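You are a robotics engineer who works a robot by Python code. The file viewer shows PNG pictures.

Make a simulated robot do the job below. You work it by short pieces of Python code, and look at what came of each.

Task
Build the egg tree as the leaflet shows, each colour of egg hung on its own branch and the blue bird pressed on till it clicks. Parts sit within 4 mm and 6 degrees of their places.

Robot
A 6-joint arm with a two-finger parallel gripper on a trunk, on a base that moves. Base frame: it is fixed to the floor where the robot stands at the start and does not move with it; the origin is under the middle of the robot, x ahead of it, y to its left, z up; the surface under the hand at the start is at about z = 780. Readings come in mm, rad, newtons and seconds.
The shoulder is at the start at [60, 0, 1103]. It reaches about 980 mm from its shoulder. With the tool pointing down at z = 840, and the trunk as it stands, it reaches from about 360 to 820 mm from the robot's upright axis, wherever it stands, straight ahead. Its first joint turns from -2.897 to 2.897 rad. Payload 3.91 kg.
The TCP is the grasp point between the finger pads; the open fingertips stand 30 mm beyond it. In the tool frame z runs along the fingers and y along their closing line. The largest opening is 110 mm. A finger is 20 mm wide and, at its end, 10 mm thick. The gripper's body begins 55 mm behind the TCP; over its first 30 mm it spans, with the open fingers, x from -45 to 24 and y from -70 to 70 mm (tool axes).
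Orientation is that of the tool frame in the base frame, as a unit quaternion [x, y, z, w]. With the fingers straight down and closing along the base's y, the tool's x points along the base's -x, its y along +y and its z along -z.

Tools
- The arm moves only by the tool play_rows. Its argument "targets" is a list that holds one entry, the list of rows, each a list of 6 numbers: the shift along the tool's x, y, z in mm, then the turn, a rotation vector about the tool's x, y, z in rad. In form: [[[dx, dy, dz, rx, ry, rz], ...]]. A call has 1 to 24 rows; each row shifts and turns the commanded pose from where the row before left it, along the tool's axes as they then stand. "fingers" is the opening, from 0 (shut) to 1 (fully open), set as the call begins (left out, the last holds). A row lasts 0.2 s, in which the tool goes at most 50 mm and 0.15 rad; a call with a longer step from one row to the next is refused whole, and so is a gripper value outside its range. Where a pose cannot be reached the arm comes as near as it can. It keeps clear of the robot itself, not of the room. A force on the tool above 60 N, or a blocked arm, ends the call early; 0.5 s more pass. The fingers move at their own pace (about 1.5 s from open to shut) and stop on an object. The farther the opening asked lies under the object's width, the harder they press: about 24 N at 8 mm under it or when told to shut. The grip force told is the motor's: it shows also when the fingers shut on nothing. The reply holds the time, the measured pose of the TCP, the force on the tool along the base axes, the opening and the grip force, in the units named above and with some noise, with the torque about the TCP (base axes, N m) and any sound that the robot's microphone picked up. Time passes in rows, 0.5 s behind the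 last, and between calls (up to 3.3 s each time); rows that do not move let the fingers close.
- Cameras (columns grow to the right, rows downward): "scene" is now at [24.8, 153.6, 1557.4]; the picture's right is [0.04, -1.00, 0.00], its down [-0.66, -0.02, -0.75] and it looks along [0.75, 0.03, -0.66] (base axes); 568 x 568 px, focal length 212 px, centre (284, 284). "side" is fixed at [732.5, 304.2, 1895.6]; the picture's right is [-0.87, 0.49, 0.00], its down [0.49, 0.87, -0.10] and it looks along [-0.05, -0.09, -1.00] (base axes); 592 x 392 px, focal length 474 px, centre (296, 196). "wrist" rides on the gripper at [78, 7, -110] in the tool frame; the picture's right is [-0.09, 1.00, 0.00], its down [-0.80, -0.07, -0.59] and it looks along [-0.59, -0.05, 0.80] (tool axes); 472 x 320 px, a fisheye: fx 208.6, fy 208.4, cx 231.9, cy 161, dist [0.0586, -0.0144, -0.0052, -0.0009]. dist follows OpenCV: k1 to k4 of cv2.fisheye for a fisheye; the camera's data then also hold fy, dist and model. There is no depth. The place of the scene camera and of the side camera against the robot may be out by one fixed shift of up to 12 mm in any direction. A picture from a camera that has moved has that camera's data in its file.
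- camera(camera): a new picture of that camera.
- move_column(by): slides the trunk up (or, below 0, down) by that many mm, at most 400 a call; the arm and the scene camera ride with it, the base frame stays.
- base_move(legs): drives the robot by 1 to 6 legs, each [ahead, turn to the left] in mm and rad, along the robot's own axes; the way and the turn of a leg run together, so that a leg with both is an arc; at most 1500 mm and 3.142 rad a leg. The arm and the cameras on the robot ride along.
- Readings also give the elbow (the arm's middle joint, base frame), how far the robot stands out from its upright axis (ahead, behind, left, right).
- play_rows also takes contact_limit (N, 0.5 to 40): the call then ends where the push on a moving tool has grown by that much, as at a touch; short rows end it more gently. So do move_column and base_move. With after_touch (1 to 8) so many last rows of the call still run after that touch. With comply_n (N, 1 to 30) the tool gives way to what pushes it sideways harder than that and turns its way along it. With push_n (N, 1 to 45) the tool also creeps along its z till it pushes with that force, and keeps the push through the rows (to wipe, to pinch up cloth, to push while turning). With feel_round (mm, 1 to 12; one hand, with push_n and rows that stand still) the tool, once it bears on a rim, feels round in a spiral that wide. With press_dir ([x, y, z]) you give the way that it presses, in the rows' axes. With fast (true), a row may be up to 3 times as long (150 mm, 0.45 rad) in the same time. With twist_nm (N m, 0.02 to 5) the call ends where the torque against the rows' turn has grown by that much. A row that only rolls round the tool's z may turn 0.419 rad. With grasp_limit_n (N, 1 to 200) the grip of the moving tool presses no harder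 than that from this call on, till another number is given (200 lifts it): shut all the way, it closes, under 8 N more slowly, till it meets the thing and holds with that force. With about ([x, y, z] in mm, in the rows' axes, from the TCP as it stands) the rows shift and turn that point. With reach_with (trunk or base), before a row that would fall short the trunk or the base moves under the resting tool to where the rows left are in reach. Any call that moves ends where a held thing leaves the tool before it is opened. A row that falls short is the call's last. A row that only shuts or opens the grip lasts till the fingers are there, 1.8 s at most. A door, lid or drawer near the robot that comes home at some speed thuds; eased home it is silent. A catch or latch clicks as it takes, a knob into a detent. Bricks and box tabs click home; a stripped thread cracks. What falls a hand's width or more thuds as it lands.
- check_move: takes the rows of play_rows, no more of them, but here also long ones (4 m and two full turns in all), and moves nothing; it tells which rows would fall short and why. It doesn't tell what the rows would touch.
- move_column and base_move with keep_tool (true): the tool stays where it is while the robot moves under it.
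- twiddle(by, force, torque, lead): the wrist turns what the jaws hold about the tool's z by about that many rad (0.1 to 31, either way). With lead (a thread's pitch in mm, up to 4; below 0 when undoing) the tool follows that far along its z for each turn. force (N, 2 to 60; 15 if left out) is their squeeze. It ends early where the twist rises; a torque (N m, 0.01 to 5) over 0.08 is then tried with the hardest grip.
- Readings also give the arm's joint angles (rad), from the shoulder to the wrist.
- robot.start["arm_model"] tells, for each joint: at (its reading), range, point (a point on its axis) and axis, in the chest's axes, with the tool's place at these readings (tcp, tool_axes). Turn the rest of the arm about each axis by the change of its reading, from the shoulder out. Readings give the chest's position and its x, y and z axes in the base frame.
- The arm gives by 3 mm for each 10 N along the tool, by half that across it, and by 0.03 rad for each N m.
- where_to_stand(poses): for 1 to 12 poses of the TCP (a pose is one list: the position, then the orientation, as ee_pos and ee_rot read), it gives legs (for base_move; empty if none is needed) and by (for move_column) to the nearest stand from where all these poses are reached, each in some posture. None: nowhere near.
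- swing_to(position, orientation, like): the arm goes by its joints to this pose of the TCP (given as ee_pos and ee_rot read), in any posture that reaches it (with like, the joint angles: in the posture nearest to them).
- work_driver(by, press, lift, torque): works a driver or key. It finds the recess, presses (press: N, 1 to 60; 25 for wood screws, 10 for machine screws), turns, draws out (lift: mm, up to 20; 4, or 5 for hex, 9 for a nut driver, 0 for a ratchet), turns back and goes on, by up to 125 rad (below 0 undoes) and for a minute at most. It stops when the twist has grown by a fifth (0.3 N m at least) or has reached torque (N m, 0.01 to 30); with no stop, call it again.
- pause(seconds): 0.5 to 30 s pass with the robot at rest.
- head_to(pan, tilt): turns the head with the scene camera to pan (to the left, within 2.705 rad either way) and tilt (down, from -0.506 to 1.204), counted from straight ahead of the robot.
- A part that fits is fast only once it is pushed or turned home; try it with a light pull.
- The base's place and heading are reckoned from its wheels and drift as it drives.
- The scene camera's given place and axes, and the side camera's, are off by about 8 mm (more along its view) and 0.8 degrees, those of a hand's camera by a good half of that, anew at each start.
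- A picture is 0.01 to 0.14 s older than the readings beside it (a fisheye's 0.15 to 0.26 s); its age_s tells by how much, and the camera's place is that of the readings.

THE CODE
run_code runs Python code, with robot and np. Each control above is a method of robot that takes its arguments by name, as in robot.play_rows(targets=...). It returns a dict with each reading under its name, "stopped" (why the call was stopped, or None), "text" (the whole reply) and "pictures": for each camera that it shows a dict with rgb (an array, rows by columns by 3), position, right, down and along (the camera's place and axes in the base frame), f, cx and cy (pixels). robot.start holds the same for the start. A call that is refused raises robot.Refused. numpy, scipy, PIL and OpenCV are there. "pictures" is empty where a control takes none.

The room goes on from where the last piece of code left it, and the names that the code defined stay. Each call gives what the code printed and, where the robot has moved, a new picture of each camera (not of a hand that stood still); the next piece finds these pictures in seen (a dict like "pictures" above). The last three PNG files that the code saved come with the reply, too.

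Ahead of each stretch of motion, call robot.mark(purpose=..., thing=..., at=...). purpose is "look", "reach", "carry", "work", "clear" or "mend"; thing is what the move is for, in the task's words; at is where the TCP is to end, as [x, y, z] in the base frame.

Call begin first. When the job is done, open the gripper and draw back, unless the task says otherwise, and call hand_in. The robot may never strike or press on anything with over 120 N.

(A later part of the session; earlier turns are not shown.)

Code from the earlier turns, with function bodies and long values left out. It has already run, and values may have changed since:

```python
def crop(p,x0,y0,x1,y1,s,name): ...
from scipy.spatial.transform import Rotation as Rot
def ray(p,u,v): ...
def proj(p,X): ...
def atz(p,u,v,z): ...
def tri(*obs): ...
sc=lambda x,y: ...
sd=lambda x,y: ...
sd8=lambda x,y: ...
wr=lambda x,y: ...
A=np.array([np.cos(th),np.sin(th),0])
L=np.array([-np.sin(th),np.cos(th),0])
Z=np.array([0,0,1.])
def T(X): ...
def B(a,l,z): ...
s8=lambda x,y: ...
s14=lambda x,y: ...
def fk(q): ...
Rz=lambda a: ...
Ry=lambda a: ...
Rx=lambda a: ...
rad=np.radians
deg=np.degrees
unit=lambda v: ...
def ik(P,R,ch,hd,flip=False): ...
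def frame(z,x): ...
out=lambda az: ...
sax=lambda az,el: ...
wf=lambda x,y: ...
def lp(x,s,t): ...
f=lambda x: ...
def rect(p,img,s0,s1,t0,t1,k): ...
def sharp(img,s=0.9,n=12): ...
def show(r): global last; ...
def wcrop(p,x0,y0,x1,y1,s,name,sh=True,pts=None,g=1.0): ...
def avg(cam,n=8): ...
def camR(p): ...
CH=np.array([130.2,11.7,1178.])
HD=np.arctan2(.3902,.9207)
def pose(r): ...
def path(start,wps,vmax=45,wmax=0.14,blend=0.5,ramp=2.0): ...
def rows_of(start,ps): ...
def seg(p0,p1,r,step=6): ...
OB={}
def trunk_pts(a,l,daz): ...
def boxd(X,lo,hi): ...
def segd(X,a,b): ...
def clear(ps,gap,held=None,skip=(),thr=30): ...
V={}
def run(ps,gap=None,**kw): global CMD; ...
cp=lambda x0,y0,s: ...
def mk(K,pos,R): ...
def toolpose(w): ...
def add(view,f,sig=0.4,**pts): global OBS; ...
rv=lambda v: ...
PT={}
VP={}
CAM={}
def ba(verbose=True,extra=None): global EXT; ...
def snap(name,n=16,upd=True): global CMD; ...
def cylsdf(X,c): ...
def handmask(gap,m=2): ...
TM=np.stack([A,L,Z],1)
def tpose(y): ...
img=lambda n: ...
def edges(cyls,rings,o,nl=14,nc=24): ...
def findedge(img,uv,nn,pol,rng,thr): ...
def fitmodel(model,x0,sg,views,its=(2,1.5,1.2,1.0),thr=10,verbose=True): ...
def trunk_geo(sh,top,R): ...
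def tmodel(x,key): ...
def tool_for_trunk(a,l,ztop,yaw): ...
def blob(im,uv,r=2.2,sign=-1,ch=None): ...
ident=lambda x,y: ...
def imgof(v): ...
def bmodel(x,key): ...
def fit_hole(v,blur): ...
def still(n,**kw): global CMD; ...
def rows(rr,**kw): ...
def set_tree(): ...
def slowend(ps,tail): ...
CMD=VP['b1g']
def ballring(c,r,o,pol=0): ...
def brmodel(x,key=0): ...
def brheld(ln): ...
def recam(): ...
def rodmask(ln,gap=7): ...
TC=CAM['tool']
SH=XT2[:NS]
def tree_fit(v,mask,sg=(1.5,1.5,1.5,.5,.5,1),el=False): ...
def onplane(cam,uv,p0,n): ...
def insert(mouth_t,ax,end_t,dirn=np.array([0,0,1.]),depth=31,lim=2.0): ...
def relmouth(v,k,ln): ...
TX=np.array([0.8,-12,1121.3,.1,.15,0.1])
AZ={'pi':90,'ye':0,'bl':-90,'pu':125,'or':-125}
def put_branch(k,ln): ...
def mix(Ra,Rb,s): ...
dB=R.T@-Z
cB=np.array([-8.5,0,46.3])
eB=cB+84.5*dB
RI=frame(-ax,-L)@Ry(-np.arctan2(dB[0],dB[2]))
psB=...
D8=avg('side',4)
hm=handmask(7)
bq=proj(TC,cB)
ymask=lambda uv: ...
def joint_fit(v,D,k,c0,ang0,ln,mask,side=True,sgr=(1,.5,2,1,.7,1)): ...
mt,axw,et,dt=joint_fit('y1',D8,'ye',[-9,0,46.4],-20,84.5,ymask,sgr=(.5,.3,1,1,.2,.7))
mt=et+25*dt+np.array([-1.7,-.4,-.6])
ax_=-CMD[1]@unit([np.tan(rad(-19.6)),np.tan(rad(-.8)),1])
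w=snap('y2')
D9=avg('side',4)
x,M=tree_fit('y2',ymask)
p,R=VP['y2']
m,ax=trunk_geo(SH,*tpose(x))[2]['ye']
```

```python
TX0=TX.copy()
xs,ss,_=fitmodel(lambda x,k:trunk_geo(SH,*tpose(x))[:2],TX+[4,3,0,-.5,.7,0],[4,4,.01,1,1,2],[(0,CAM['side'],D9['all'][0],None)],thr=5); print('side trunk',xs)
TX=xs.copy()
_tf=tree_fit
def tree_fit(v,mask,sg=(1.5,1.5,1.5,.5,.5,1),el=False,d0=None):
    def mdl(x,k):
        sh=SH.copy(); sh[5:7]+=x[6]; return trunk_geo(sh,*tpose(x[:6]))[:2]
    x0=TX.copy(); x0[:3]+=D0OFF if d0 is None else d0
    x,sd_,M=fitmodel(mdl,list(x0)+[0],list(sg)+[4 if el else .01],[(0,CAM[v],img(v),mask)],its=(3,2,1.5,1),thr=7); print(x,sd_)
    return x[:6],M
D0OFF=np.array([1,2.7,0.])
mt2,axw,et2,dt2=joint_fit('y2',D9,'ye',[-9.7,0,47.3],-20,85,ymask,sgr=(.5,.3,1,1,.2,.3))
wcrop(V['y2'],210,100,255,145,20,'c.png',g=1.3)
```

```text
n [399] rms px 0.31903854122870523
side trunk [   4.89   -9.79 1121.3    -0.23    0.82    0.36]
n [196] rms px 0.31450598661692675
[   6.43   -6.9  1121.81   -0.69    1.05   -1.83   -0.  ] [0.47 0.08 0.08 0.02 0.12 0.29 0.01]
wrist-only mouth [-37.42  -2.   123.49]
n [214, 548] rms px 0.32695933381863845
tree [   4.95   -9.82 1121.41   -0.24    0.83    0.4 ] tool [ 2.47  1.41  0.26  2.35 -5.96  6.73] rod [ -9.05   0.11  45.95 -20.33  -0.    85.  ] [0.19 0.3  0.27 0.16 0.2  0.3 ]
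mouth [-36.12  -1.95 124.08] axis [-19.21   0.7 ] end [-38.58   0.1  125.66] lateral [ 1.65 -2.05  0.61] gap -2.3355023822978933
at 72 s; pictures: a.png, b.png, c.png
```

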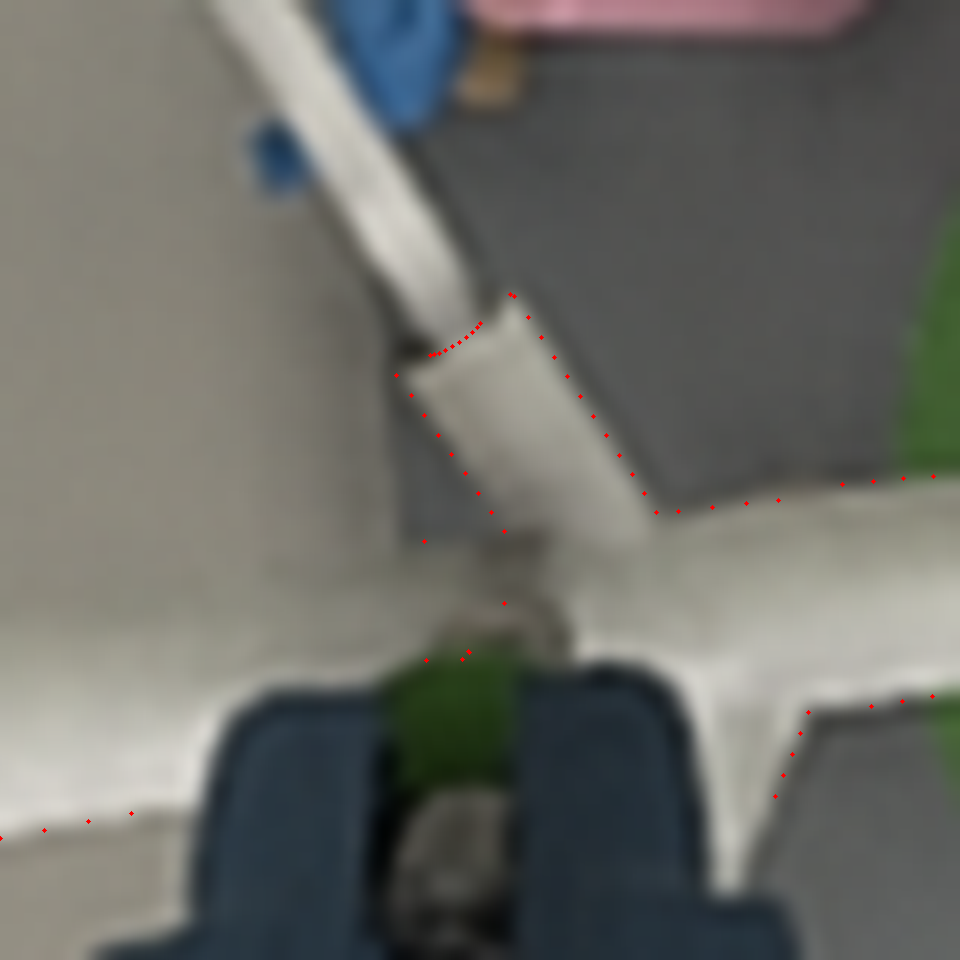

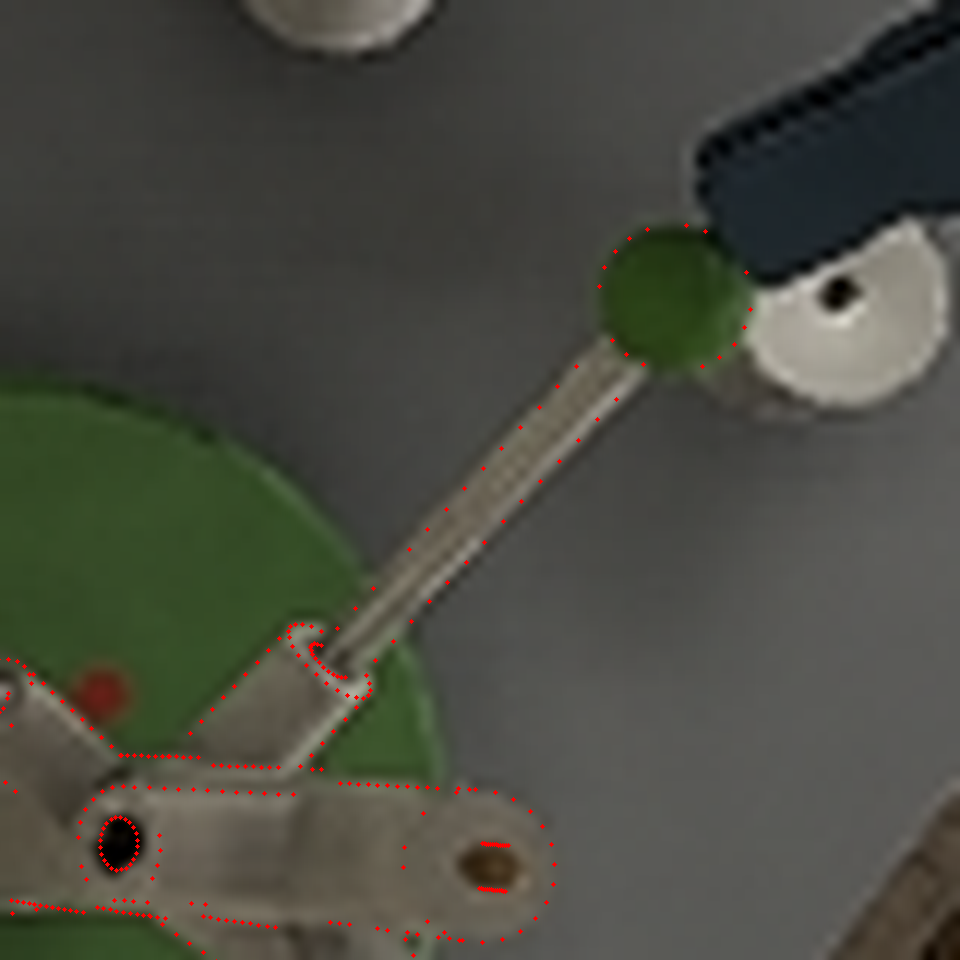

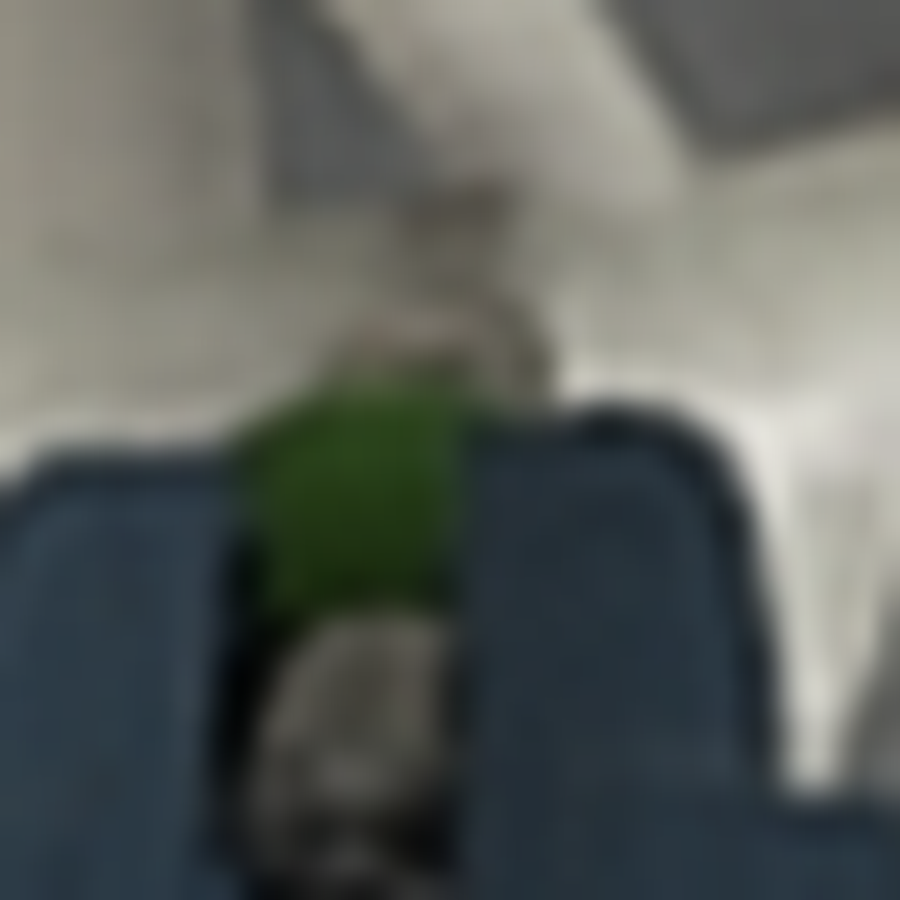

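```python
TX=TX0.copy()
lat=np.array([dt2[2],0,-dt2[0]]); d_=unit([np.tan(rad(-19.6)),-.005,1])
sh=2.4*lat+np.array([0,-1.0,0])
rr=[np.r_[sh*.5-.4*d_,0,0,0]]*2+[np.r_[d_*s,0,0,0] for s in [1,1.5,1.5,2,3,3,3,2,1.5,1.5,1.5,1.5,1.5,1.5,1.5]]
r=rows(rr,contact_limit=2.5)
w=snap('y3'); D9=avg('side',4)
xs,ss,_=fitmodel(lambda x,k:trunk_geo(SH,*tpose(x))[:2],TX+[3,1,0,0,.5,0],[4,4,.01,1,1,2],[(0,CAM['side'],D9['all'][0],None)],thr=5); print('side trunk',xs); TX=xs.copy()
mt2,axw,et2,dt2=joint_fit('y3',D9,'ye',[-9.4,0,46.6],-20,85,ymask,sgr=(.5,.3,1,1,.2,.3)); TX=TX0.copy()
```

```text
t 75.9 stop stopped in row 17: the force on the tool changed by as much as was asked; the commanded pose now lies on the row's line, as far along as the tool got T [-122.83   -4.31 1017.5 ] F [-1.0, 0.6, -0.1] M [0.03, 0.0, -0.02] gap 6.3 24.2 q [-0.983, 0.611, 0.0, 2.4, -1.667, 1.025, 1.21]
    {"joints allow a turn about the tool's z of": [1.745, -4.189], 'stopped in row 17': "the force on the tool changed by as much as was asked; the commanded pose now lies on the row's line, as far along as the tool got"}
   fused [-123.51   -4.22 1018.  ] vs cmd [-4.77 -0.94 22.24] [-0.32 -0.69 -0.08]
n [415] rms px 0.31707206621221357
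side trunk [   6.7   -12.49 1121.3     0.32    1.18    0.82]
n [206] rms px 0.3239012650958615
[   7.97  -10.35 1121.63   -0.19    1.44   -0.41   -0.  ] [0.38 0.07 0.08 0.02 0.1  0.26 0.01]
wrist-only mouth [-29.92  -1.42 102.57]
n [212, 539] rms px 0.32131816243719935
tree [   6.68  -12.46 1121.24    0.3     1.18    0.77] tool [  3.08   1.11   0.81   3.73 -17.56   0.57] rod [ -9.94  -0.34  45.24 -20.26   0.    85.  ] [0.35 0.53 0.26 0.28 0.2  0.3 ]
mouth [-29.73  -1.35 102.65] axis [-19.12   0.99] end [-39.38  -0.33 124.98] lateral [ 1.23 -1.02  0.46] gap -24.297195455532098
at 76 s; pictures: scene, wrist, side, a.png, b.png
```

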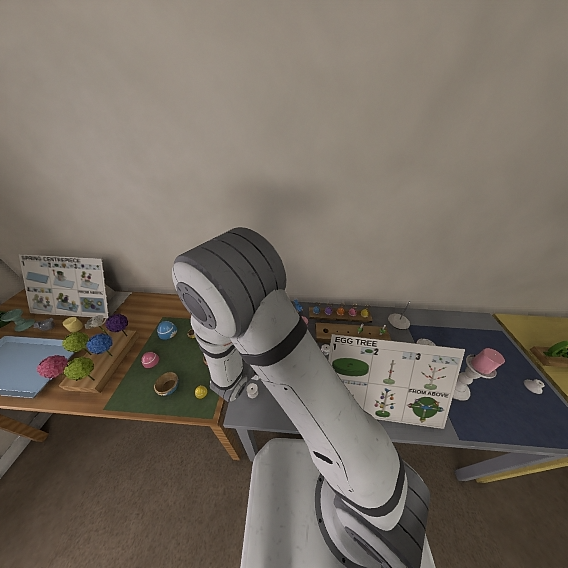

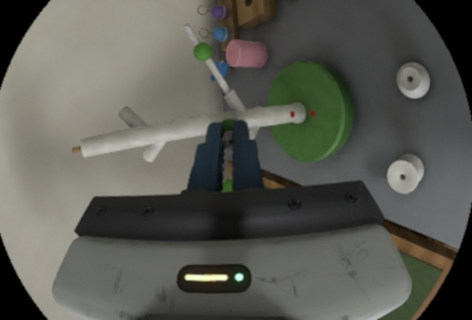

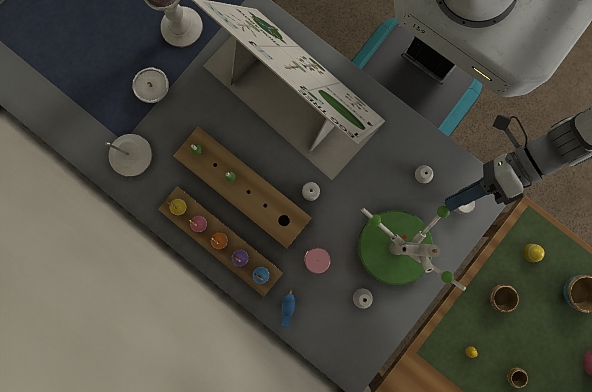

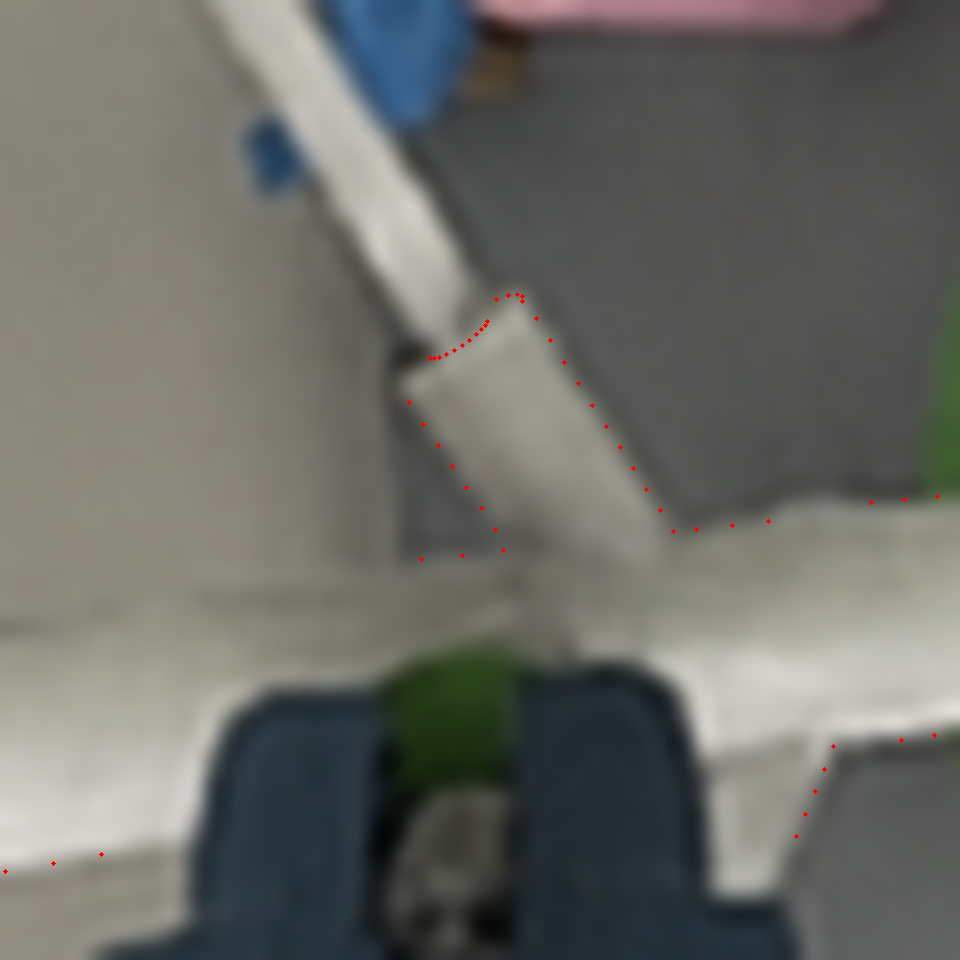

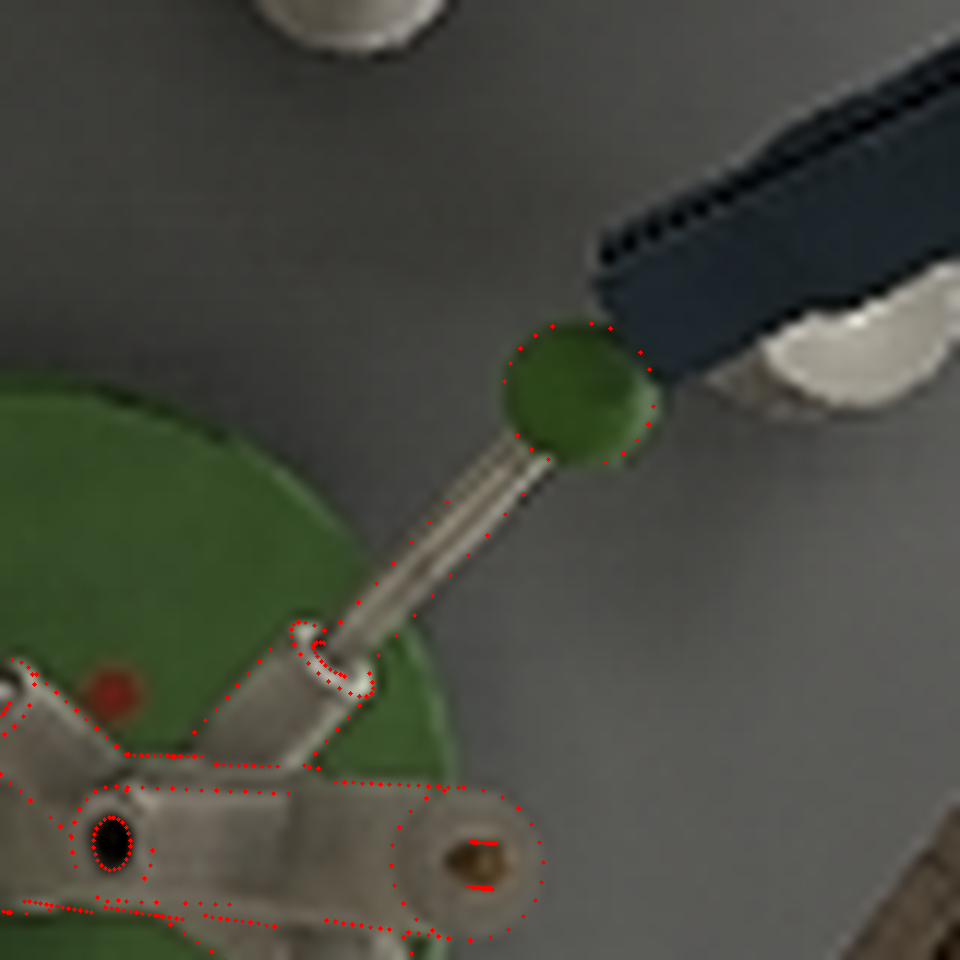

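```python
p0,R0=CMD
robot.mark(purpose='clear',thing='long branch',at=list(p0-R0[:,2]*55))
r=still(1,fingers=30/110); w=snap('y4'); MO=set_tree(); put_branch('ye',62)
def insq(k,bdeg,phi,ln=54.5,s=24):
    m,ax=MO[k]; be=rad(bdeg); dB=np.array([np.sin(be),0,np.cos(be)]); cB=np.array([0,0,19.])+dB*26.5/np.cos(be); eB=cB+ln*dB
    RI=frame(-ax,Z)@Rz(rad(phi))@Ry(-be); return (m+ax*s-RI@eB,RI),cB,dB,eB
for k in('pu','or'):
  for b in (0,20,30):
    for phi in (-90,-60,-30,0,30,60,90):
        ps_,_,_,_=insq(k,b,phi,s=40); q,d=ik(*ps_,CH,HD)
        if q is not None: print(k,b,phi,q,round(d),TM.T@ps_[1][:,0])
k3=PT['k3'].copy(); k3[2]=838.5; k5=PT['k5'].copy(); k5[2]=838.5
for az in(-90,-60,-30,0,30,60,90):
    R_=frame(-Z,out(az))@Ry(-rad(30)); print(az,ik(k3-R_@insq('pu',30,0)[1],R_,CH,HD))
wcrop(w,100,20,360,200,5,'b.png',g=1.2)
```

```text
t 76.6 stop None T [-123.69   -4.82 1018.4 ] F [0.4, 0.9, -0.2] M [0.01, -0.01, 0.0] gap 29.7 0.1 q [-0.981, 0.611, 0.0, 2.402, -1.669, 1.025, 1.213]
    {'mean force': [0.15, -0.09, 0.15], "joints allow a turn about the tool's z of": [1.745, -4.189]}
   fused [-124.1    -4.32 1018.3 ] vs cmd [ 0.32  0.06 -0.59] [ 0.49  0.43 -0.07]
pu 20 30 [-0.64  1.3   0.27 -0.44  2.16 -0.  ] 773 [-0.8  -0.32  0.51]
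pu 30 0 [-0.58  1.09  0.62 -0.18  1.89 -0.38] 757 [-0.51 -0.72  0.47]
pu 30 30 [-0.66  1.04  0.75 -0.4   1.79  0.1 ] 744 [-0.83 -0.42  0.37]
pu 30 60 [-0.72  1.12  0.7  -0.63  1.89  0.56] 750 [-0.99 -0.11  0.1 ]
pu 30 90 [-0.75  1.35  0.36 -0.87  2.16  0.85] 771 [-0.95  0.15 -0.26]
or 0 -90 [ 0.1   0.87  1.24  0.73  1.77 -0.83] 671 [-0.82 -0.58  0.  ]
or 0 -60 [ 0.1   0.87  1.24  0.73  1.77 -0.31] 671 [-0.86 -0.28  0.42]
or 0 -30 [0.1  0.87 1.24 0.73 1.77 0.21] 671 [-0.67  0.09  0.74]
or 0 0 [0.1  0.87 1.24 0.73 1.77 0.74] 671 [-0.3   0.43  0.85]
or 0 30 [0.1  0.87 1.24 0.73 1.77 1.26] 671 [0.15 0.66 0.74]
or 0 60 [0.1  0.87 1.24 0.73 1.77 1.78] 671 [0.56 0.71 0.42]
or 0 90 [0.1  0.87 1.24 0.73 1.77 2.31] 671 [0.82 0.58 0.  ]
or 20 -90 [ 0.17  0.73  1.54  0.95  1.49 -0.97] 607 [-0.94 -0.3  -0.18]
or 20 -60 [ 0.13  0.67  1.54  0.83  1.39 -0.4 ] 605 [-0.98 -0.03  0.22]
or 20 -30 [0.08 0.66 1.48 0.66 1.4  0.2 ] 621 [-0.8   0.32  0.51]
or 20 0 [0.04 0.72 1.35 0.52 1.52 0.79] 649 [-0.45  0.64  0.62]
or 20 30 [0.01 0.82 1.19 0.45 1.72 1.33] 681 [-0.03  0.86  0.51]
or 20 60 [0.   0.94 1.02 0.46 1.93 1.85] 708 [0.36 0.91 0.22]
or 20 90 [0.02 1.04 0.91 0.55 2.1  2.37] 724 [ 0.6   0.78 -0.18]
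or 30 -90 [ 0.19  0.67  1.67  1.1   1.38 -1.07] 573 [-0.95 -0.15 -0.26]
or 30 -60 [ 0.14  0.58  1.68  0.91  1.2  -0.47] 570 [-0.99  0.1   0.1 ]
or 30 -30 [0.06 0.57 1.59 0.64 1.2  0.21] 594 [-0.83  0.42  0.37]
or 30 0 [-0.    0.65  1.4   0.41  1.39  0.84] 637 [-0.51  0.72  0.47]
or 30 30 [-0.04  0.8   1.17  0.3   1.69  1.36] 684 [-0.12  0.92  0.37]
or 30 60 [-0.04  0.98  0.92  0.32  2.02  1.84] 723 [0.24 0.97 0.1 ]
or 30 90 [-0.02  1.14  0.73  0.47  2.28  2.38] 746 [ 0.46  0.85 -0.26]
-90 (array([ 0.48,  1.13,  1.3 ,  0.54,  1.04, -2.39]), np.float64(659.7836724228827))
-60 (array([ 0.49,  1.02,  1.55,  0.84,  0.74, -2.21]), np.float64(604.0251286347199))
-30 (array([ 0.46,  0.94,  1.76,  1.3 ,  0.44, -2.18]), np.float64(550.0928145925865))
0 (array([ 0.37,  0.9 ,  1.88,  2.22,  0.22, -2.55]), np.float64(515.0340155880026))
30 (array([ 0.26,  0.9 ,  1.89, -2.41,  0.21,  2.66]), np.float64(512.6655152036678))
60 (array([ 0.17,  0.94,  1.78, -1.39,  0.41,  2.2 ]), np.float64(544.014706969386))
90 (array([ 0.13,  1.01,  1.58, -0.89,  0.7 ,  2.19]), np.float64(596.4580002155412))
at 77 s; pictures: scene, wrist, side, b.png
```

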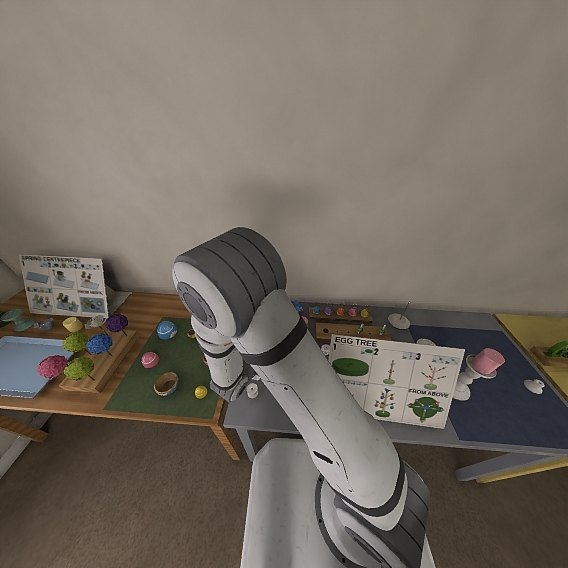

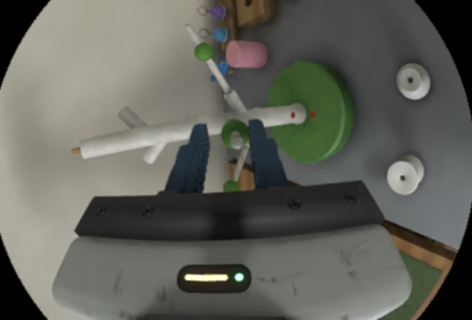

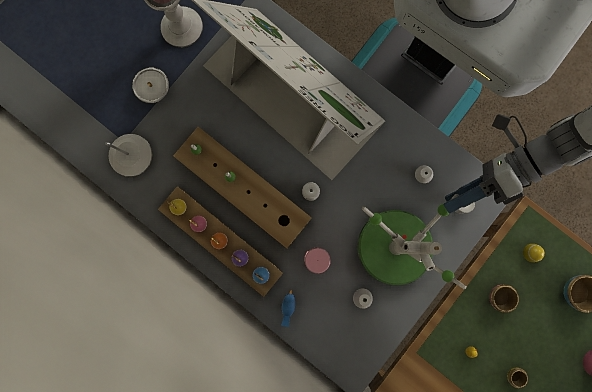

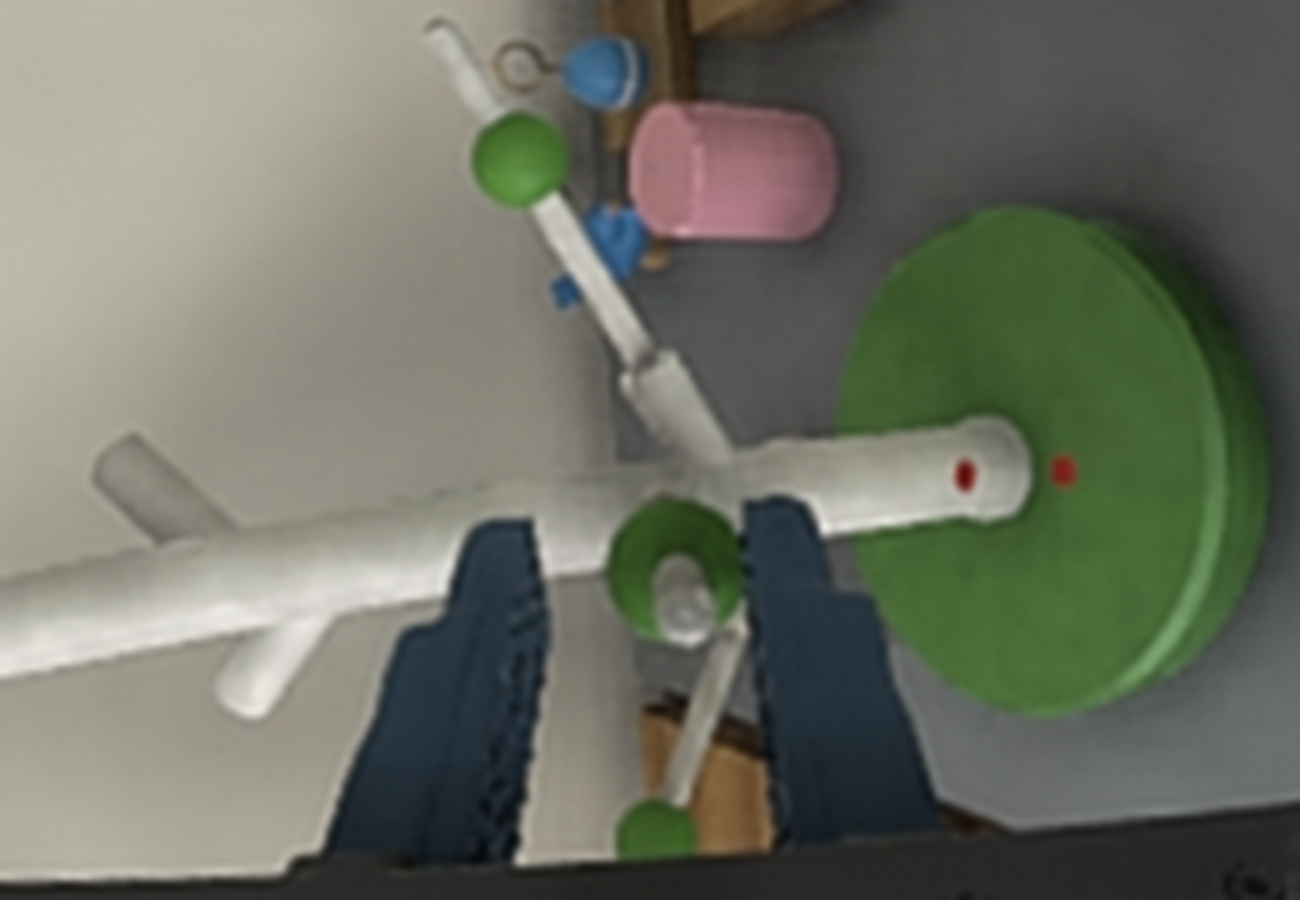

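```python
SH[5:7]=31; MO=set_tree()
for k in('pi','bl','ye'):
    m,_=MO[k]; ax=sax(AZ[k],29); OB['B'+k]=np.vstack([seg(m,m+ax*(61+35),4,4),[[*(m+ax*61),11.5]]])
(pre,RI),cB,dB,eB=insq('pu',30,30,s=20); print(cB,eB)
RP3=frame(-Z,out(75))@Ry(-rad(30)); g3=k3-RP3@cB
p0,R0=CMD; axy=sax(0,29)
print(deg(np.linalg.norm(Rot.from_matrix(R0.T@RP3).as_rotvec())))
psA=path(CMD,[(p0+axy*55+R0[:,1]*3,R0),(B(-90,-125,1130),mix(R0,RP3,.33)),(B(80,-240,1100),mix(R0,RP3,.66)),(g3+Z*45,RP3)],vmax=48,wmax=.148,ramp=2); clear(psA,30,thr=50)
print(np.array([ik(*q,CH,HD)[0] for q in psA[::3]]))
heldB=np.vstack([seg(cB,eB-4*dB,4,4),[[*cB,12]]]); m,ax=MO['pu']
psB=path((g3,RP3),[(g3+Z*80,RP3),(B(110,-200,1110),mix(RP3,RI,.5)),(pre+ax*20+A*25-L*25+Z*15,mix(RP3,RI,.95)),(pre,RI)],vmax=45,wmax=.148,ramp=2); clear(psB,7,heldB,skip=('b3',),thr=60)
print(np.array([ik(*q,CH,HD)[0] for q in psB[::3]]))
clear([(pre-ax*46,RI)],30,thr=80)
```

```text
[15.3  0.  45.5] [42.55  0.   92.7 ]
144.46118733208107
rows 21 near: {('Bye', 'finger'): (5, 0), ('trunk', 'body'): (46, 10), ('b3', 'finger'): (27, 20)}
  joint margin [1.8  1.18 0.08 1.22 0.94 0.94] max step [0.09 0.06 0.1  0.07 0.06 0.09] min q5 0.58
[[-1.01  0.59  2.42 -1.64  1.03  1.21]
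 [-1.    0.45  2.48 -1.49  1.06  1.29]
 [-0.79  0.32  2.44 -1.41  1.07  1.39]
 [-0.52  0.36  2.28 -1.37  1.    1.51]
 [-0.3   0.5   2.02 -1.25  0.93  1.6 ]
 [-0.11  0.65  1.87 -1.15  0.81  1.81]
 [ 0.08  0.82  1.76 -1.06  0.63  2.02]]
rows 18 near: {('table', 'held'): (17, 0), ('rack', 'finger'): (55, 0), ('rack', 'held'): (-3, 0), ('trunk', 'cam'): (55, 10), ('trunk', 'held'): (14, 17)}
  joint margin [2.21 1.04 0.76 1.79 0.24 0.86] max step [0.07 0.09 0.17 0.09 0.12 0.18] min q5 0.55
[[ 0.14  0.95  1.7  -1.08  0.55  2.14]
 [ 0.08  0.76  1.72 -0.83  0.68  1.74]
 [-0.07  0.68  1.65 -0.63  0.92  1.23]
 [-0.24  0.67  1.49 -0.52  1.18  0.81]
 [-0.44  0.8   1.22 -0.45  1.45  0.5 ]
 [-0.61  1.02  0.79 -0.42  1.76  0.16]]
rows 1 near: {('trunk', 'finger'): (41, 0)}
  joint margin [2.23 1.16 1.1  2.45 0.43 2.83] max step  min q5 1.57
at 77 s; pictures: none, as the robot has not moved
```

```python
psA=path(CMD,[(p0+axy*58+R0[:,1]*4,R0),(B(-90,-130,1130),mix(R0,RP3,.33)),(B(80,-240,1100),mix(R0,RP3,.66)),(g3+Z*55,RP3),(g3,RP3)],vmax=48,wmax=.148,ramp=2); clear(psA,30,thr=50)
print([ (R0.T@(q[0]-p0)).round(1) for q in psA[:4]])
robot.mark(purpose='reach',thing='short branch',at=list(g3))
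r=run((psA+[psA[-1]]*2)[:24]); w=snap('b3g'); D11=avg('side',4)
p,R=VP['b3g']; c0=R.T@(k3-p); print(c0)
xb,sb,M=fitmodel(lambda x,k:([],[ballring(x[:3],x[3],TC['position'])]),list(c0)+[11.45],[2,2,2,.1],[(0,TC,imgof('b3g'),handmask(30))],its=(4,2,1),thr=5); print(xb,sb)
wcrop(w,0,0,472,240,3,'a.png',g=1.2,pts=[proj(CAM['b3g'],X) for X in PT.values()]); wcrop(w,170,60,290,180,9,'b.png',g=1.2,pts=M[0][1])
```

```text
rows 22 near: {('Bye', 'finger'): (5, 0), ('trunk', 'body'): (48, 10), ('b3', 'finger'): (11, 21), ('rack', 'finger'): (44, 21)}
  joint margin [1.79 1.09 0.08 1.22 0.94 0.84] max step [0.09 0.07 0.1  0.07 0.06 0.09] min q5 0.55
[array([  3.8,   1.5, -10.7]), array([ 15.4,   2.1, -34.5]), array([ 32.8,  -7.9, -44.7]), array([ 51.6, -27.9, -34.6])]
t 81.5 stop None T [ 105.73 -393.84  885.  ] F [-0.3, 0.0, -0.1] M [0.03, -0.03, -0.01] gap 29.7 0.1 q [0.138, 0.972, 0.0, 1.681, -1.093, 0.55, 2.159]
    {'mean force': [0.34, -0.36, -0.28], "joints allow a turn about the tool's z of": [0.873, -5.061]}
   err vs cmd (tool) [0.25 0.5  0.5 ] [ 2.42 -1.29  3.26]
   fused [ 106.03 -393.65  885.04] vs cmd [0.32 0.84 0.41] [ 1.73 -1.67  2.26]
[15.05 -0.8  45.07]
n [21] rms px 0.28539565252174187
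[12.61 -1.42 43.15 11.47] [0.56 0.12 1.41 0.1 ]
at 82 s; pictures: scene, wrist, side, a.png, b.png
```

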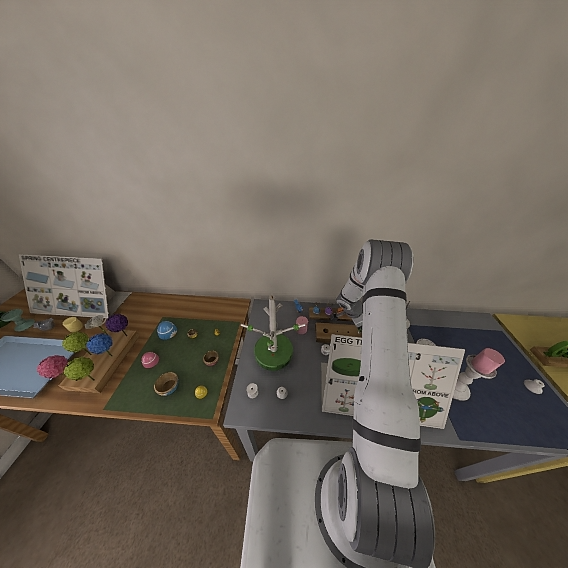

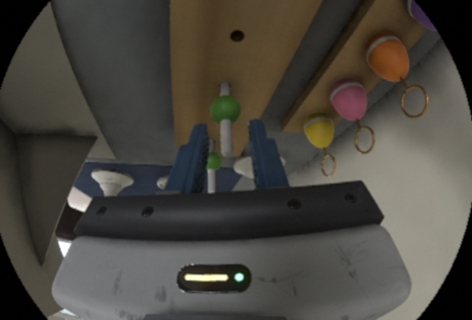

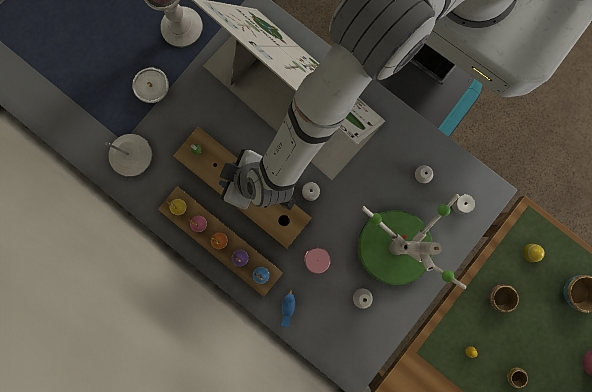

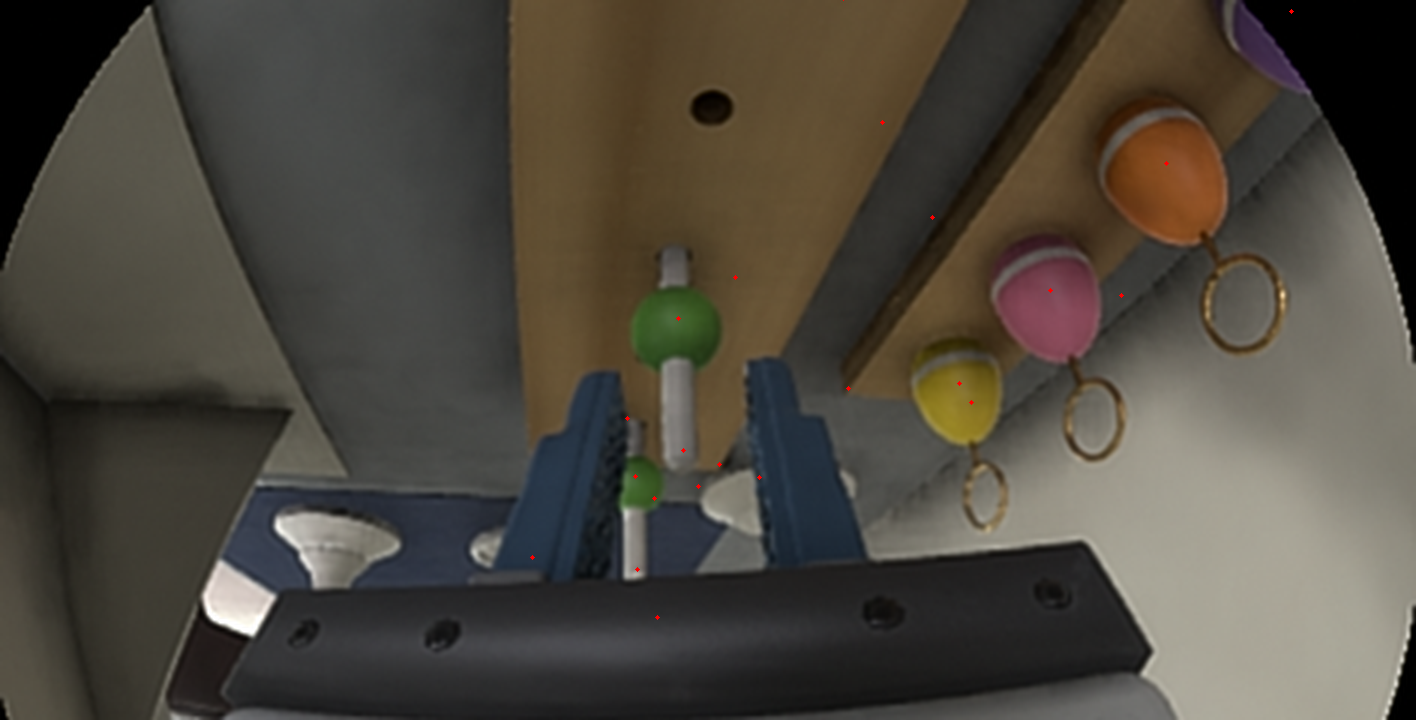

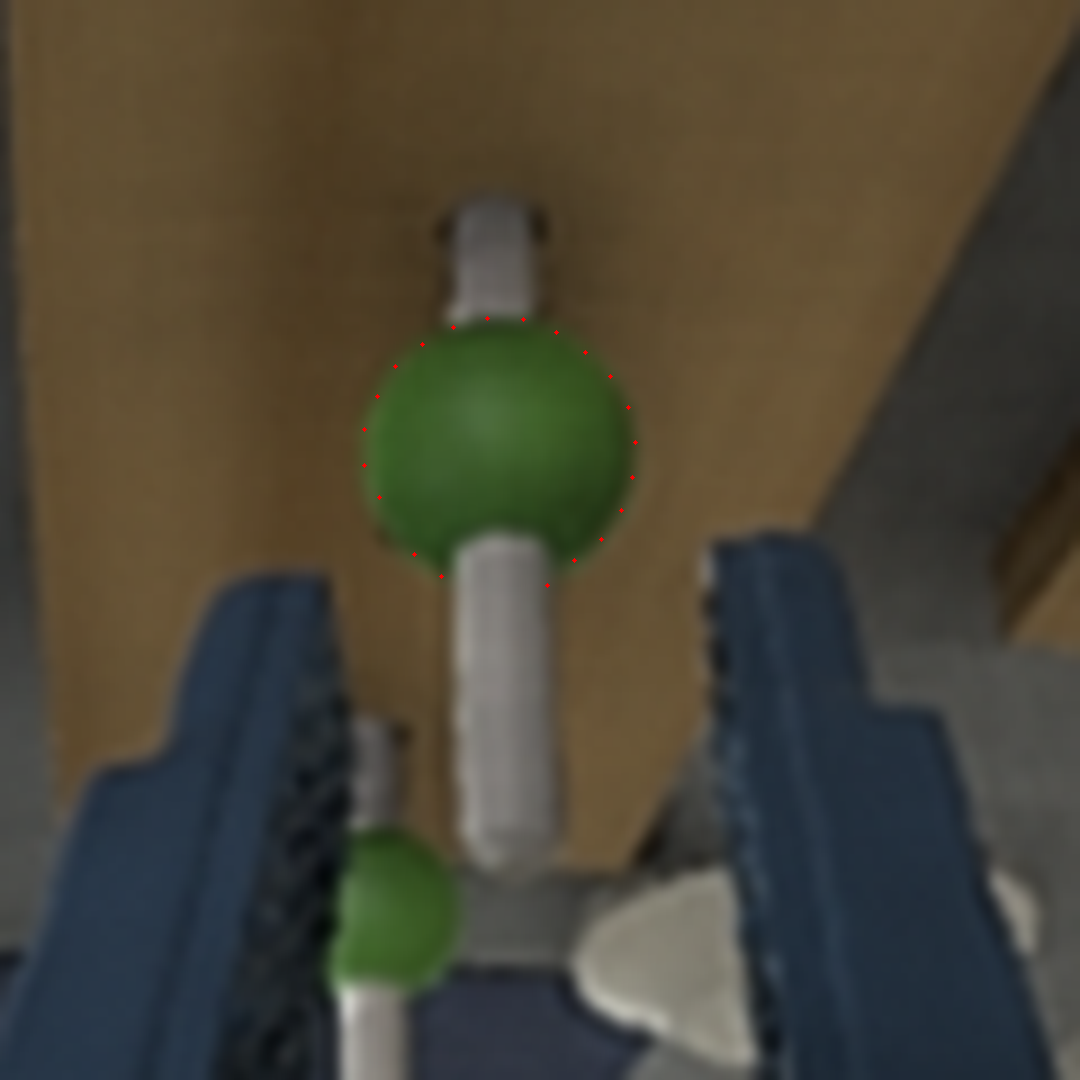

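```python
p,R=CMD
r=run([(p+R@[-.8,-1.6,-.5],R)],20)
r=run([CMD],0); w=snap('b3c'); p,R=CMD
xb,sb,M=fitmodel(lambda x,k:([],[ballring(x[:3],11.45,TC['position'])]),[13,0,43.5],[2,1,1],[(0,TC,imgof('b3c'),handmask(7,1))],its=(2,1),thr=5); print(xb,R.T@-Z)
wcrop(w,190,70,270,170,10,'b.png',g=1.4,pts=M[0][1])
dB=R.T@-Z; dB[1]=0; cB=xb*[1,0,1]; eB=cB+55*dB; OB.pop('b3',None)
m,ax=MO['pu']; RI=frame(-ax,Z)@Rz(rad(30))@Ry(-np.arctan2(dB[0],dB[2])); pre=m+ax*20-RI@eB
psB=path(CMD,[(p+Z*80,R),(B(110,-200,1110),mix(R,RI,.5)),(pre+ax*20+A*25-L*25+Z*15,mix(R,RI,.95)),(pre,RI)],vmax=45,wmax=.148,ramp=2); clear(psB,7,heldB,thr=60)
print(robot.check_move(targets=[rows_of(CMD,psB)])['text'])
```

```text
t 82.2 stop None T [ 104.95 -395.47  885.8 ] F [0.2, -0.5, 0.0] M [-0.03, -0.02, -0.03] gap 19.7 0.2 q [0.14, 0.969, 0.0, 1.688, -1.098, 0.548, 2.164]
    {"joints allow a turn about the tool's z of": [0.873, -5.061]}
   err vs cmd (tool) [-0.87  0.1   0.59] [0.69 0.38 1.  ]
t 83.0 stop None T [ 104.73 -395.49  885.9 ] F [0.4, 0.0, 2.0] M [0.02, -0.01, 0.02] gap 6.8 24.1 q [0.14, 0.967, 0.0, 1.689, -1.1, 0.548, 2.166]
    {'mean force': [0.34, 0.33, 0.8], "joints allow a turn about the tool's z of": [0.873, -5.061]}
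   err vs cmd (tool) [-0.88 -0.12  0.48] [-0.17 -1.35  1.23]
   fused [ 104.68 -394.88  886.47] vs cmd [-0.65 -0.02 -0.31] [-0.79 -1.58  0.82]
n [18] rms px 0.22166530251255104
[14.33 -0.17 42.99] [ 0.5  -0.    0.86]
rows 18 near: {('table', 'held'): (18, 0), ('rack', 'finger'): (56, 0), ('rack', 'held'): (-2, 0), ('trunk', 'cam'): (54, 10), ('trunk', 'held'): (12, 17)}
  joint margin [2.21 1.05 0.78 1.78 0.26 0.86] max step [0.07 0.08 0.17 0.09 0.12 0.18] min q5 0.56
every row is in reach
at 83 s; pictures: scene, wrist, side, b.png
```

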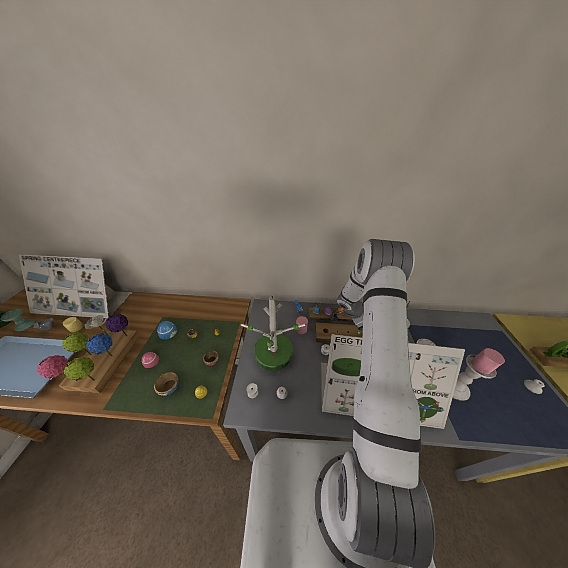

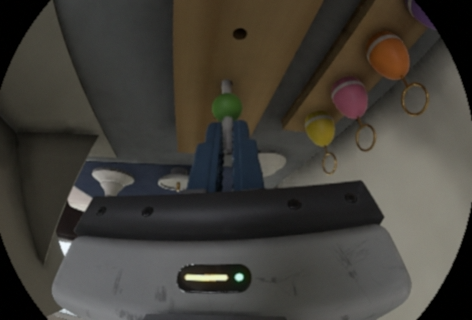

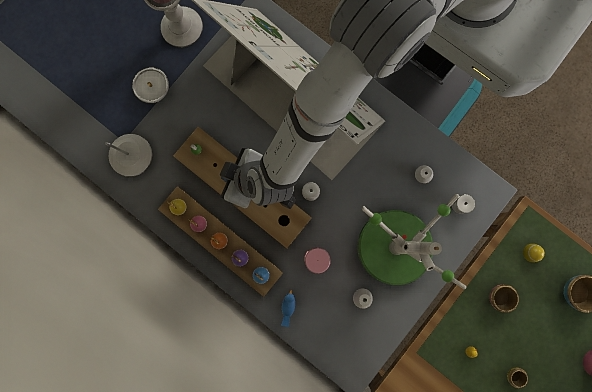

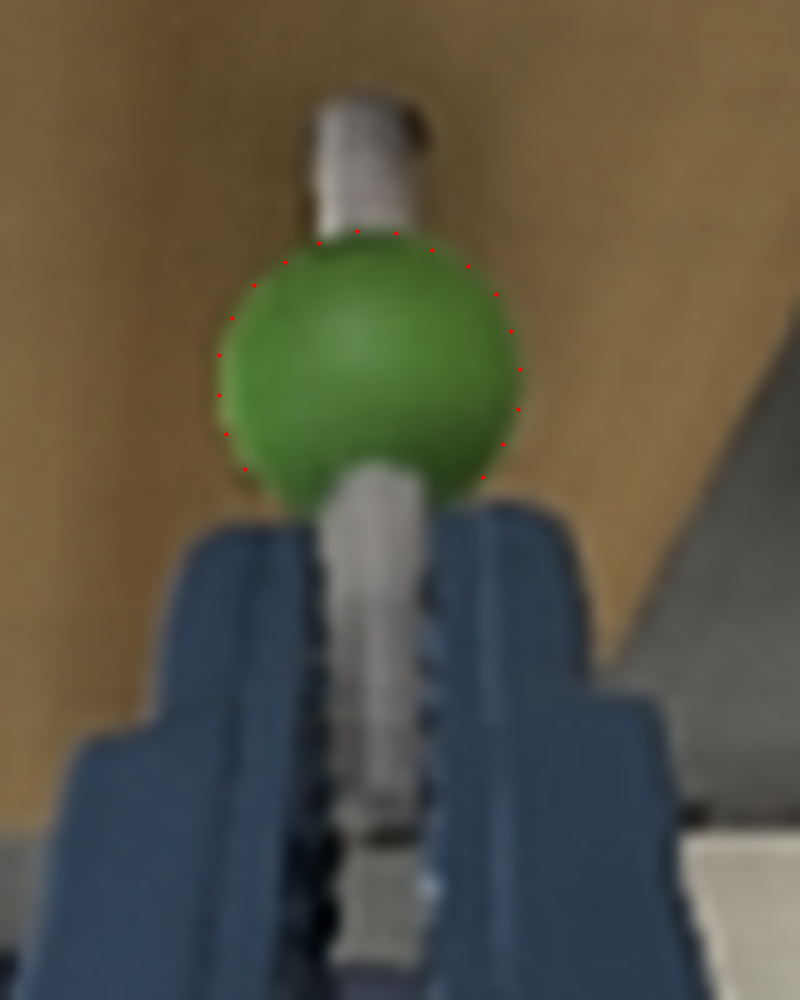

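```python
psB=path(CMD,[(p+Z*80,R),(B(115,-200,1110),mix(R,RI,.5)),(pre+ax*20+A*25-L*25+Z*12,mix(R,RI,.97)),(pre+ax*14,RI)],vmax=45,wmax=.148,ramp=2)+[(pre+ax*s,RI) for s in(6,0,0,0)]; clear(psB,7,heldB,thr=60)
robot.mark(purpose='carry',thing='short branch',at=list(pre-ax*44))
r=run(psB); w=snap('u1'); S8=avg('scene',4); D8=avg('side',4)
def rmask(cB,eB):
    hm=handmask(7); c=proj(TC,np.linspace(cB,eB,30)); b=c[0]
    return lambda uv:hm(uv)&(np.linalg.norm(uv[:,None]-c,axis=2).min(1)>5.5)&(np.linalg.norm(uv-b,axis=1)>17)
D0OFF=np.zeros(3); x,M=tree_fit('u1',rmask(cB,eB),el=True)
p,R=VP['u1']; m,ax=trunk_geo(SH,*tpose(x))[2]['pu']; print('mouth in tool',R.T@(m-p),R.T@ax,eB+20*dB)
wcrop(w,0,0,472,240,3,'a.png',g=1.2,pts=proj(CAM['u1'],edges(*trunk_geo(SH,*tpose(x))[:2],CAM['u1']['position'])[0][M[0][0]])); wcrop(w,180,20,280,130,10,'b.png',g=1.2,pts=[proj(CAM['u1'],m),proj(TC,eB)]); wcrop(D8,390,220,510,340,8,'c.png',pts=proj(CAM['side'],np.array([p+R@cB,p+R@eB])))
```

```text
rows 22 near: {('table', 'held'): (18, 0), ('rack', 'finger'): (56, 0), ('rack', 'held'): (-2, 0), ('trunk', 'cam'): (55, 11), ('trunk', 'held'): (12, 21)}
  joint margin [2.21 1.02 0.73 1.78 0.22 0.86] max step [0.07 0.08 0.16 0.09 0.11 0.18] min q5 0.56
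t 87.5 stop None T [  73.5   99.4 1118. ] F [0.1, -0.5, 0.4] M [-0.02, -0.02, 0.0] gap 6.8 24.4 q [-0.651, 0.986, 0.0, 0.906, -0.408, 1.712, 0.133]
    {'mean force': [-0.06, -0.4, -0.25], "joints allow a turn about the tool's z of": [2.793, -3.142]}
   err vs cmd (tool) [ 1.49 -1.15  1.07] [3.84 0.94 0.15]
   fused [  72.6   100.09 1118.19] vs cmd [ 2.01 -0.23  0.6 ] [ 3.14 -0.77  0.69]
n [260] rms px 0.33015559839126096
[   1.54  -13.58 1120.81    0.39    0.28    0.88    1.8 ] [0.06 0.27 0.27 0.07 0.02 0.12 0.5 ]
mouth in tool [ 50.22  -0.05 108.  ] [-0.5   0.   -0.87] [ 52.04   0.   107.82]
at 88 s; pictures: scene, wrist, side, a.png, b.png, c.png
```

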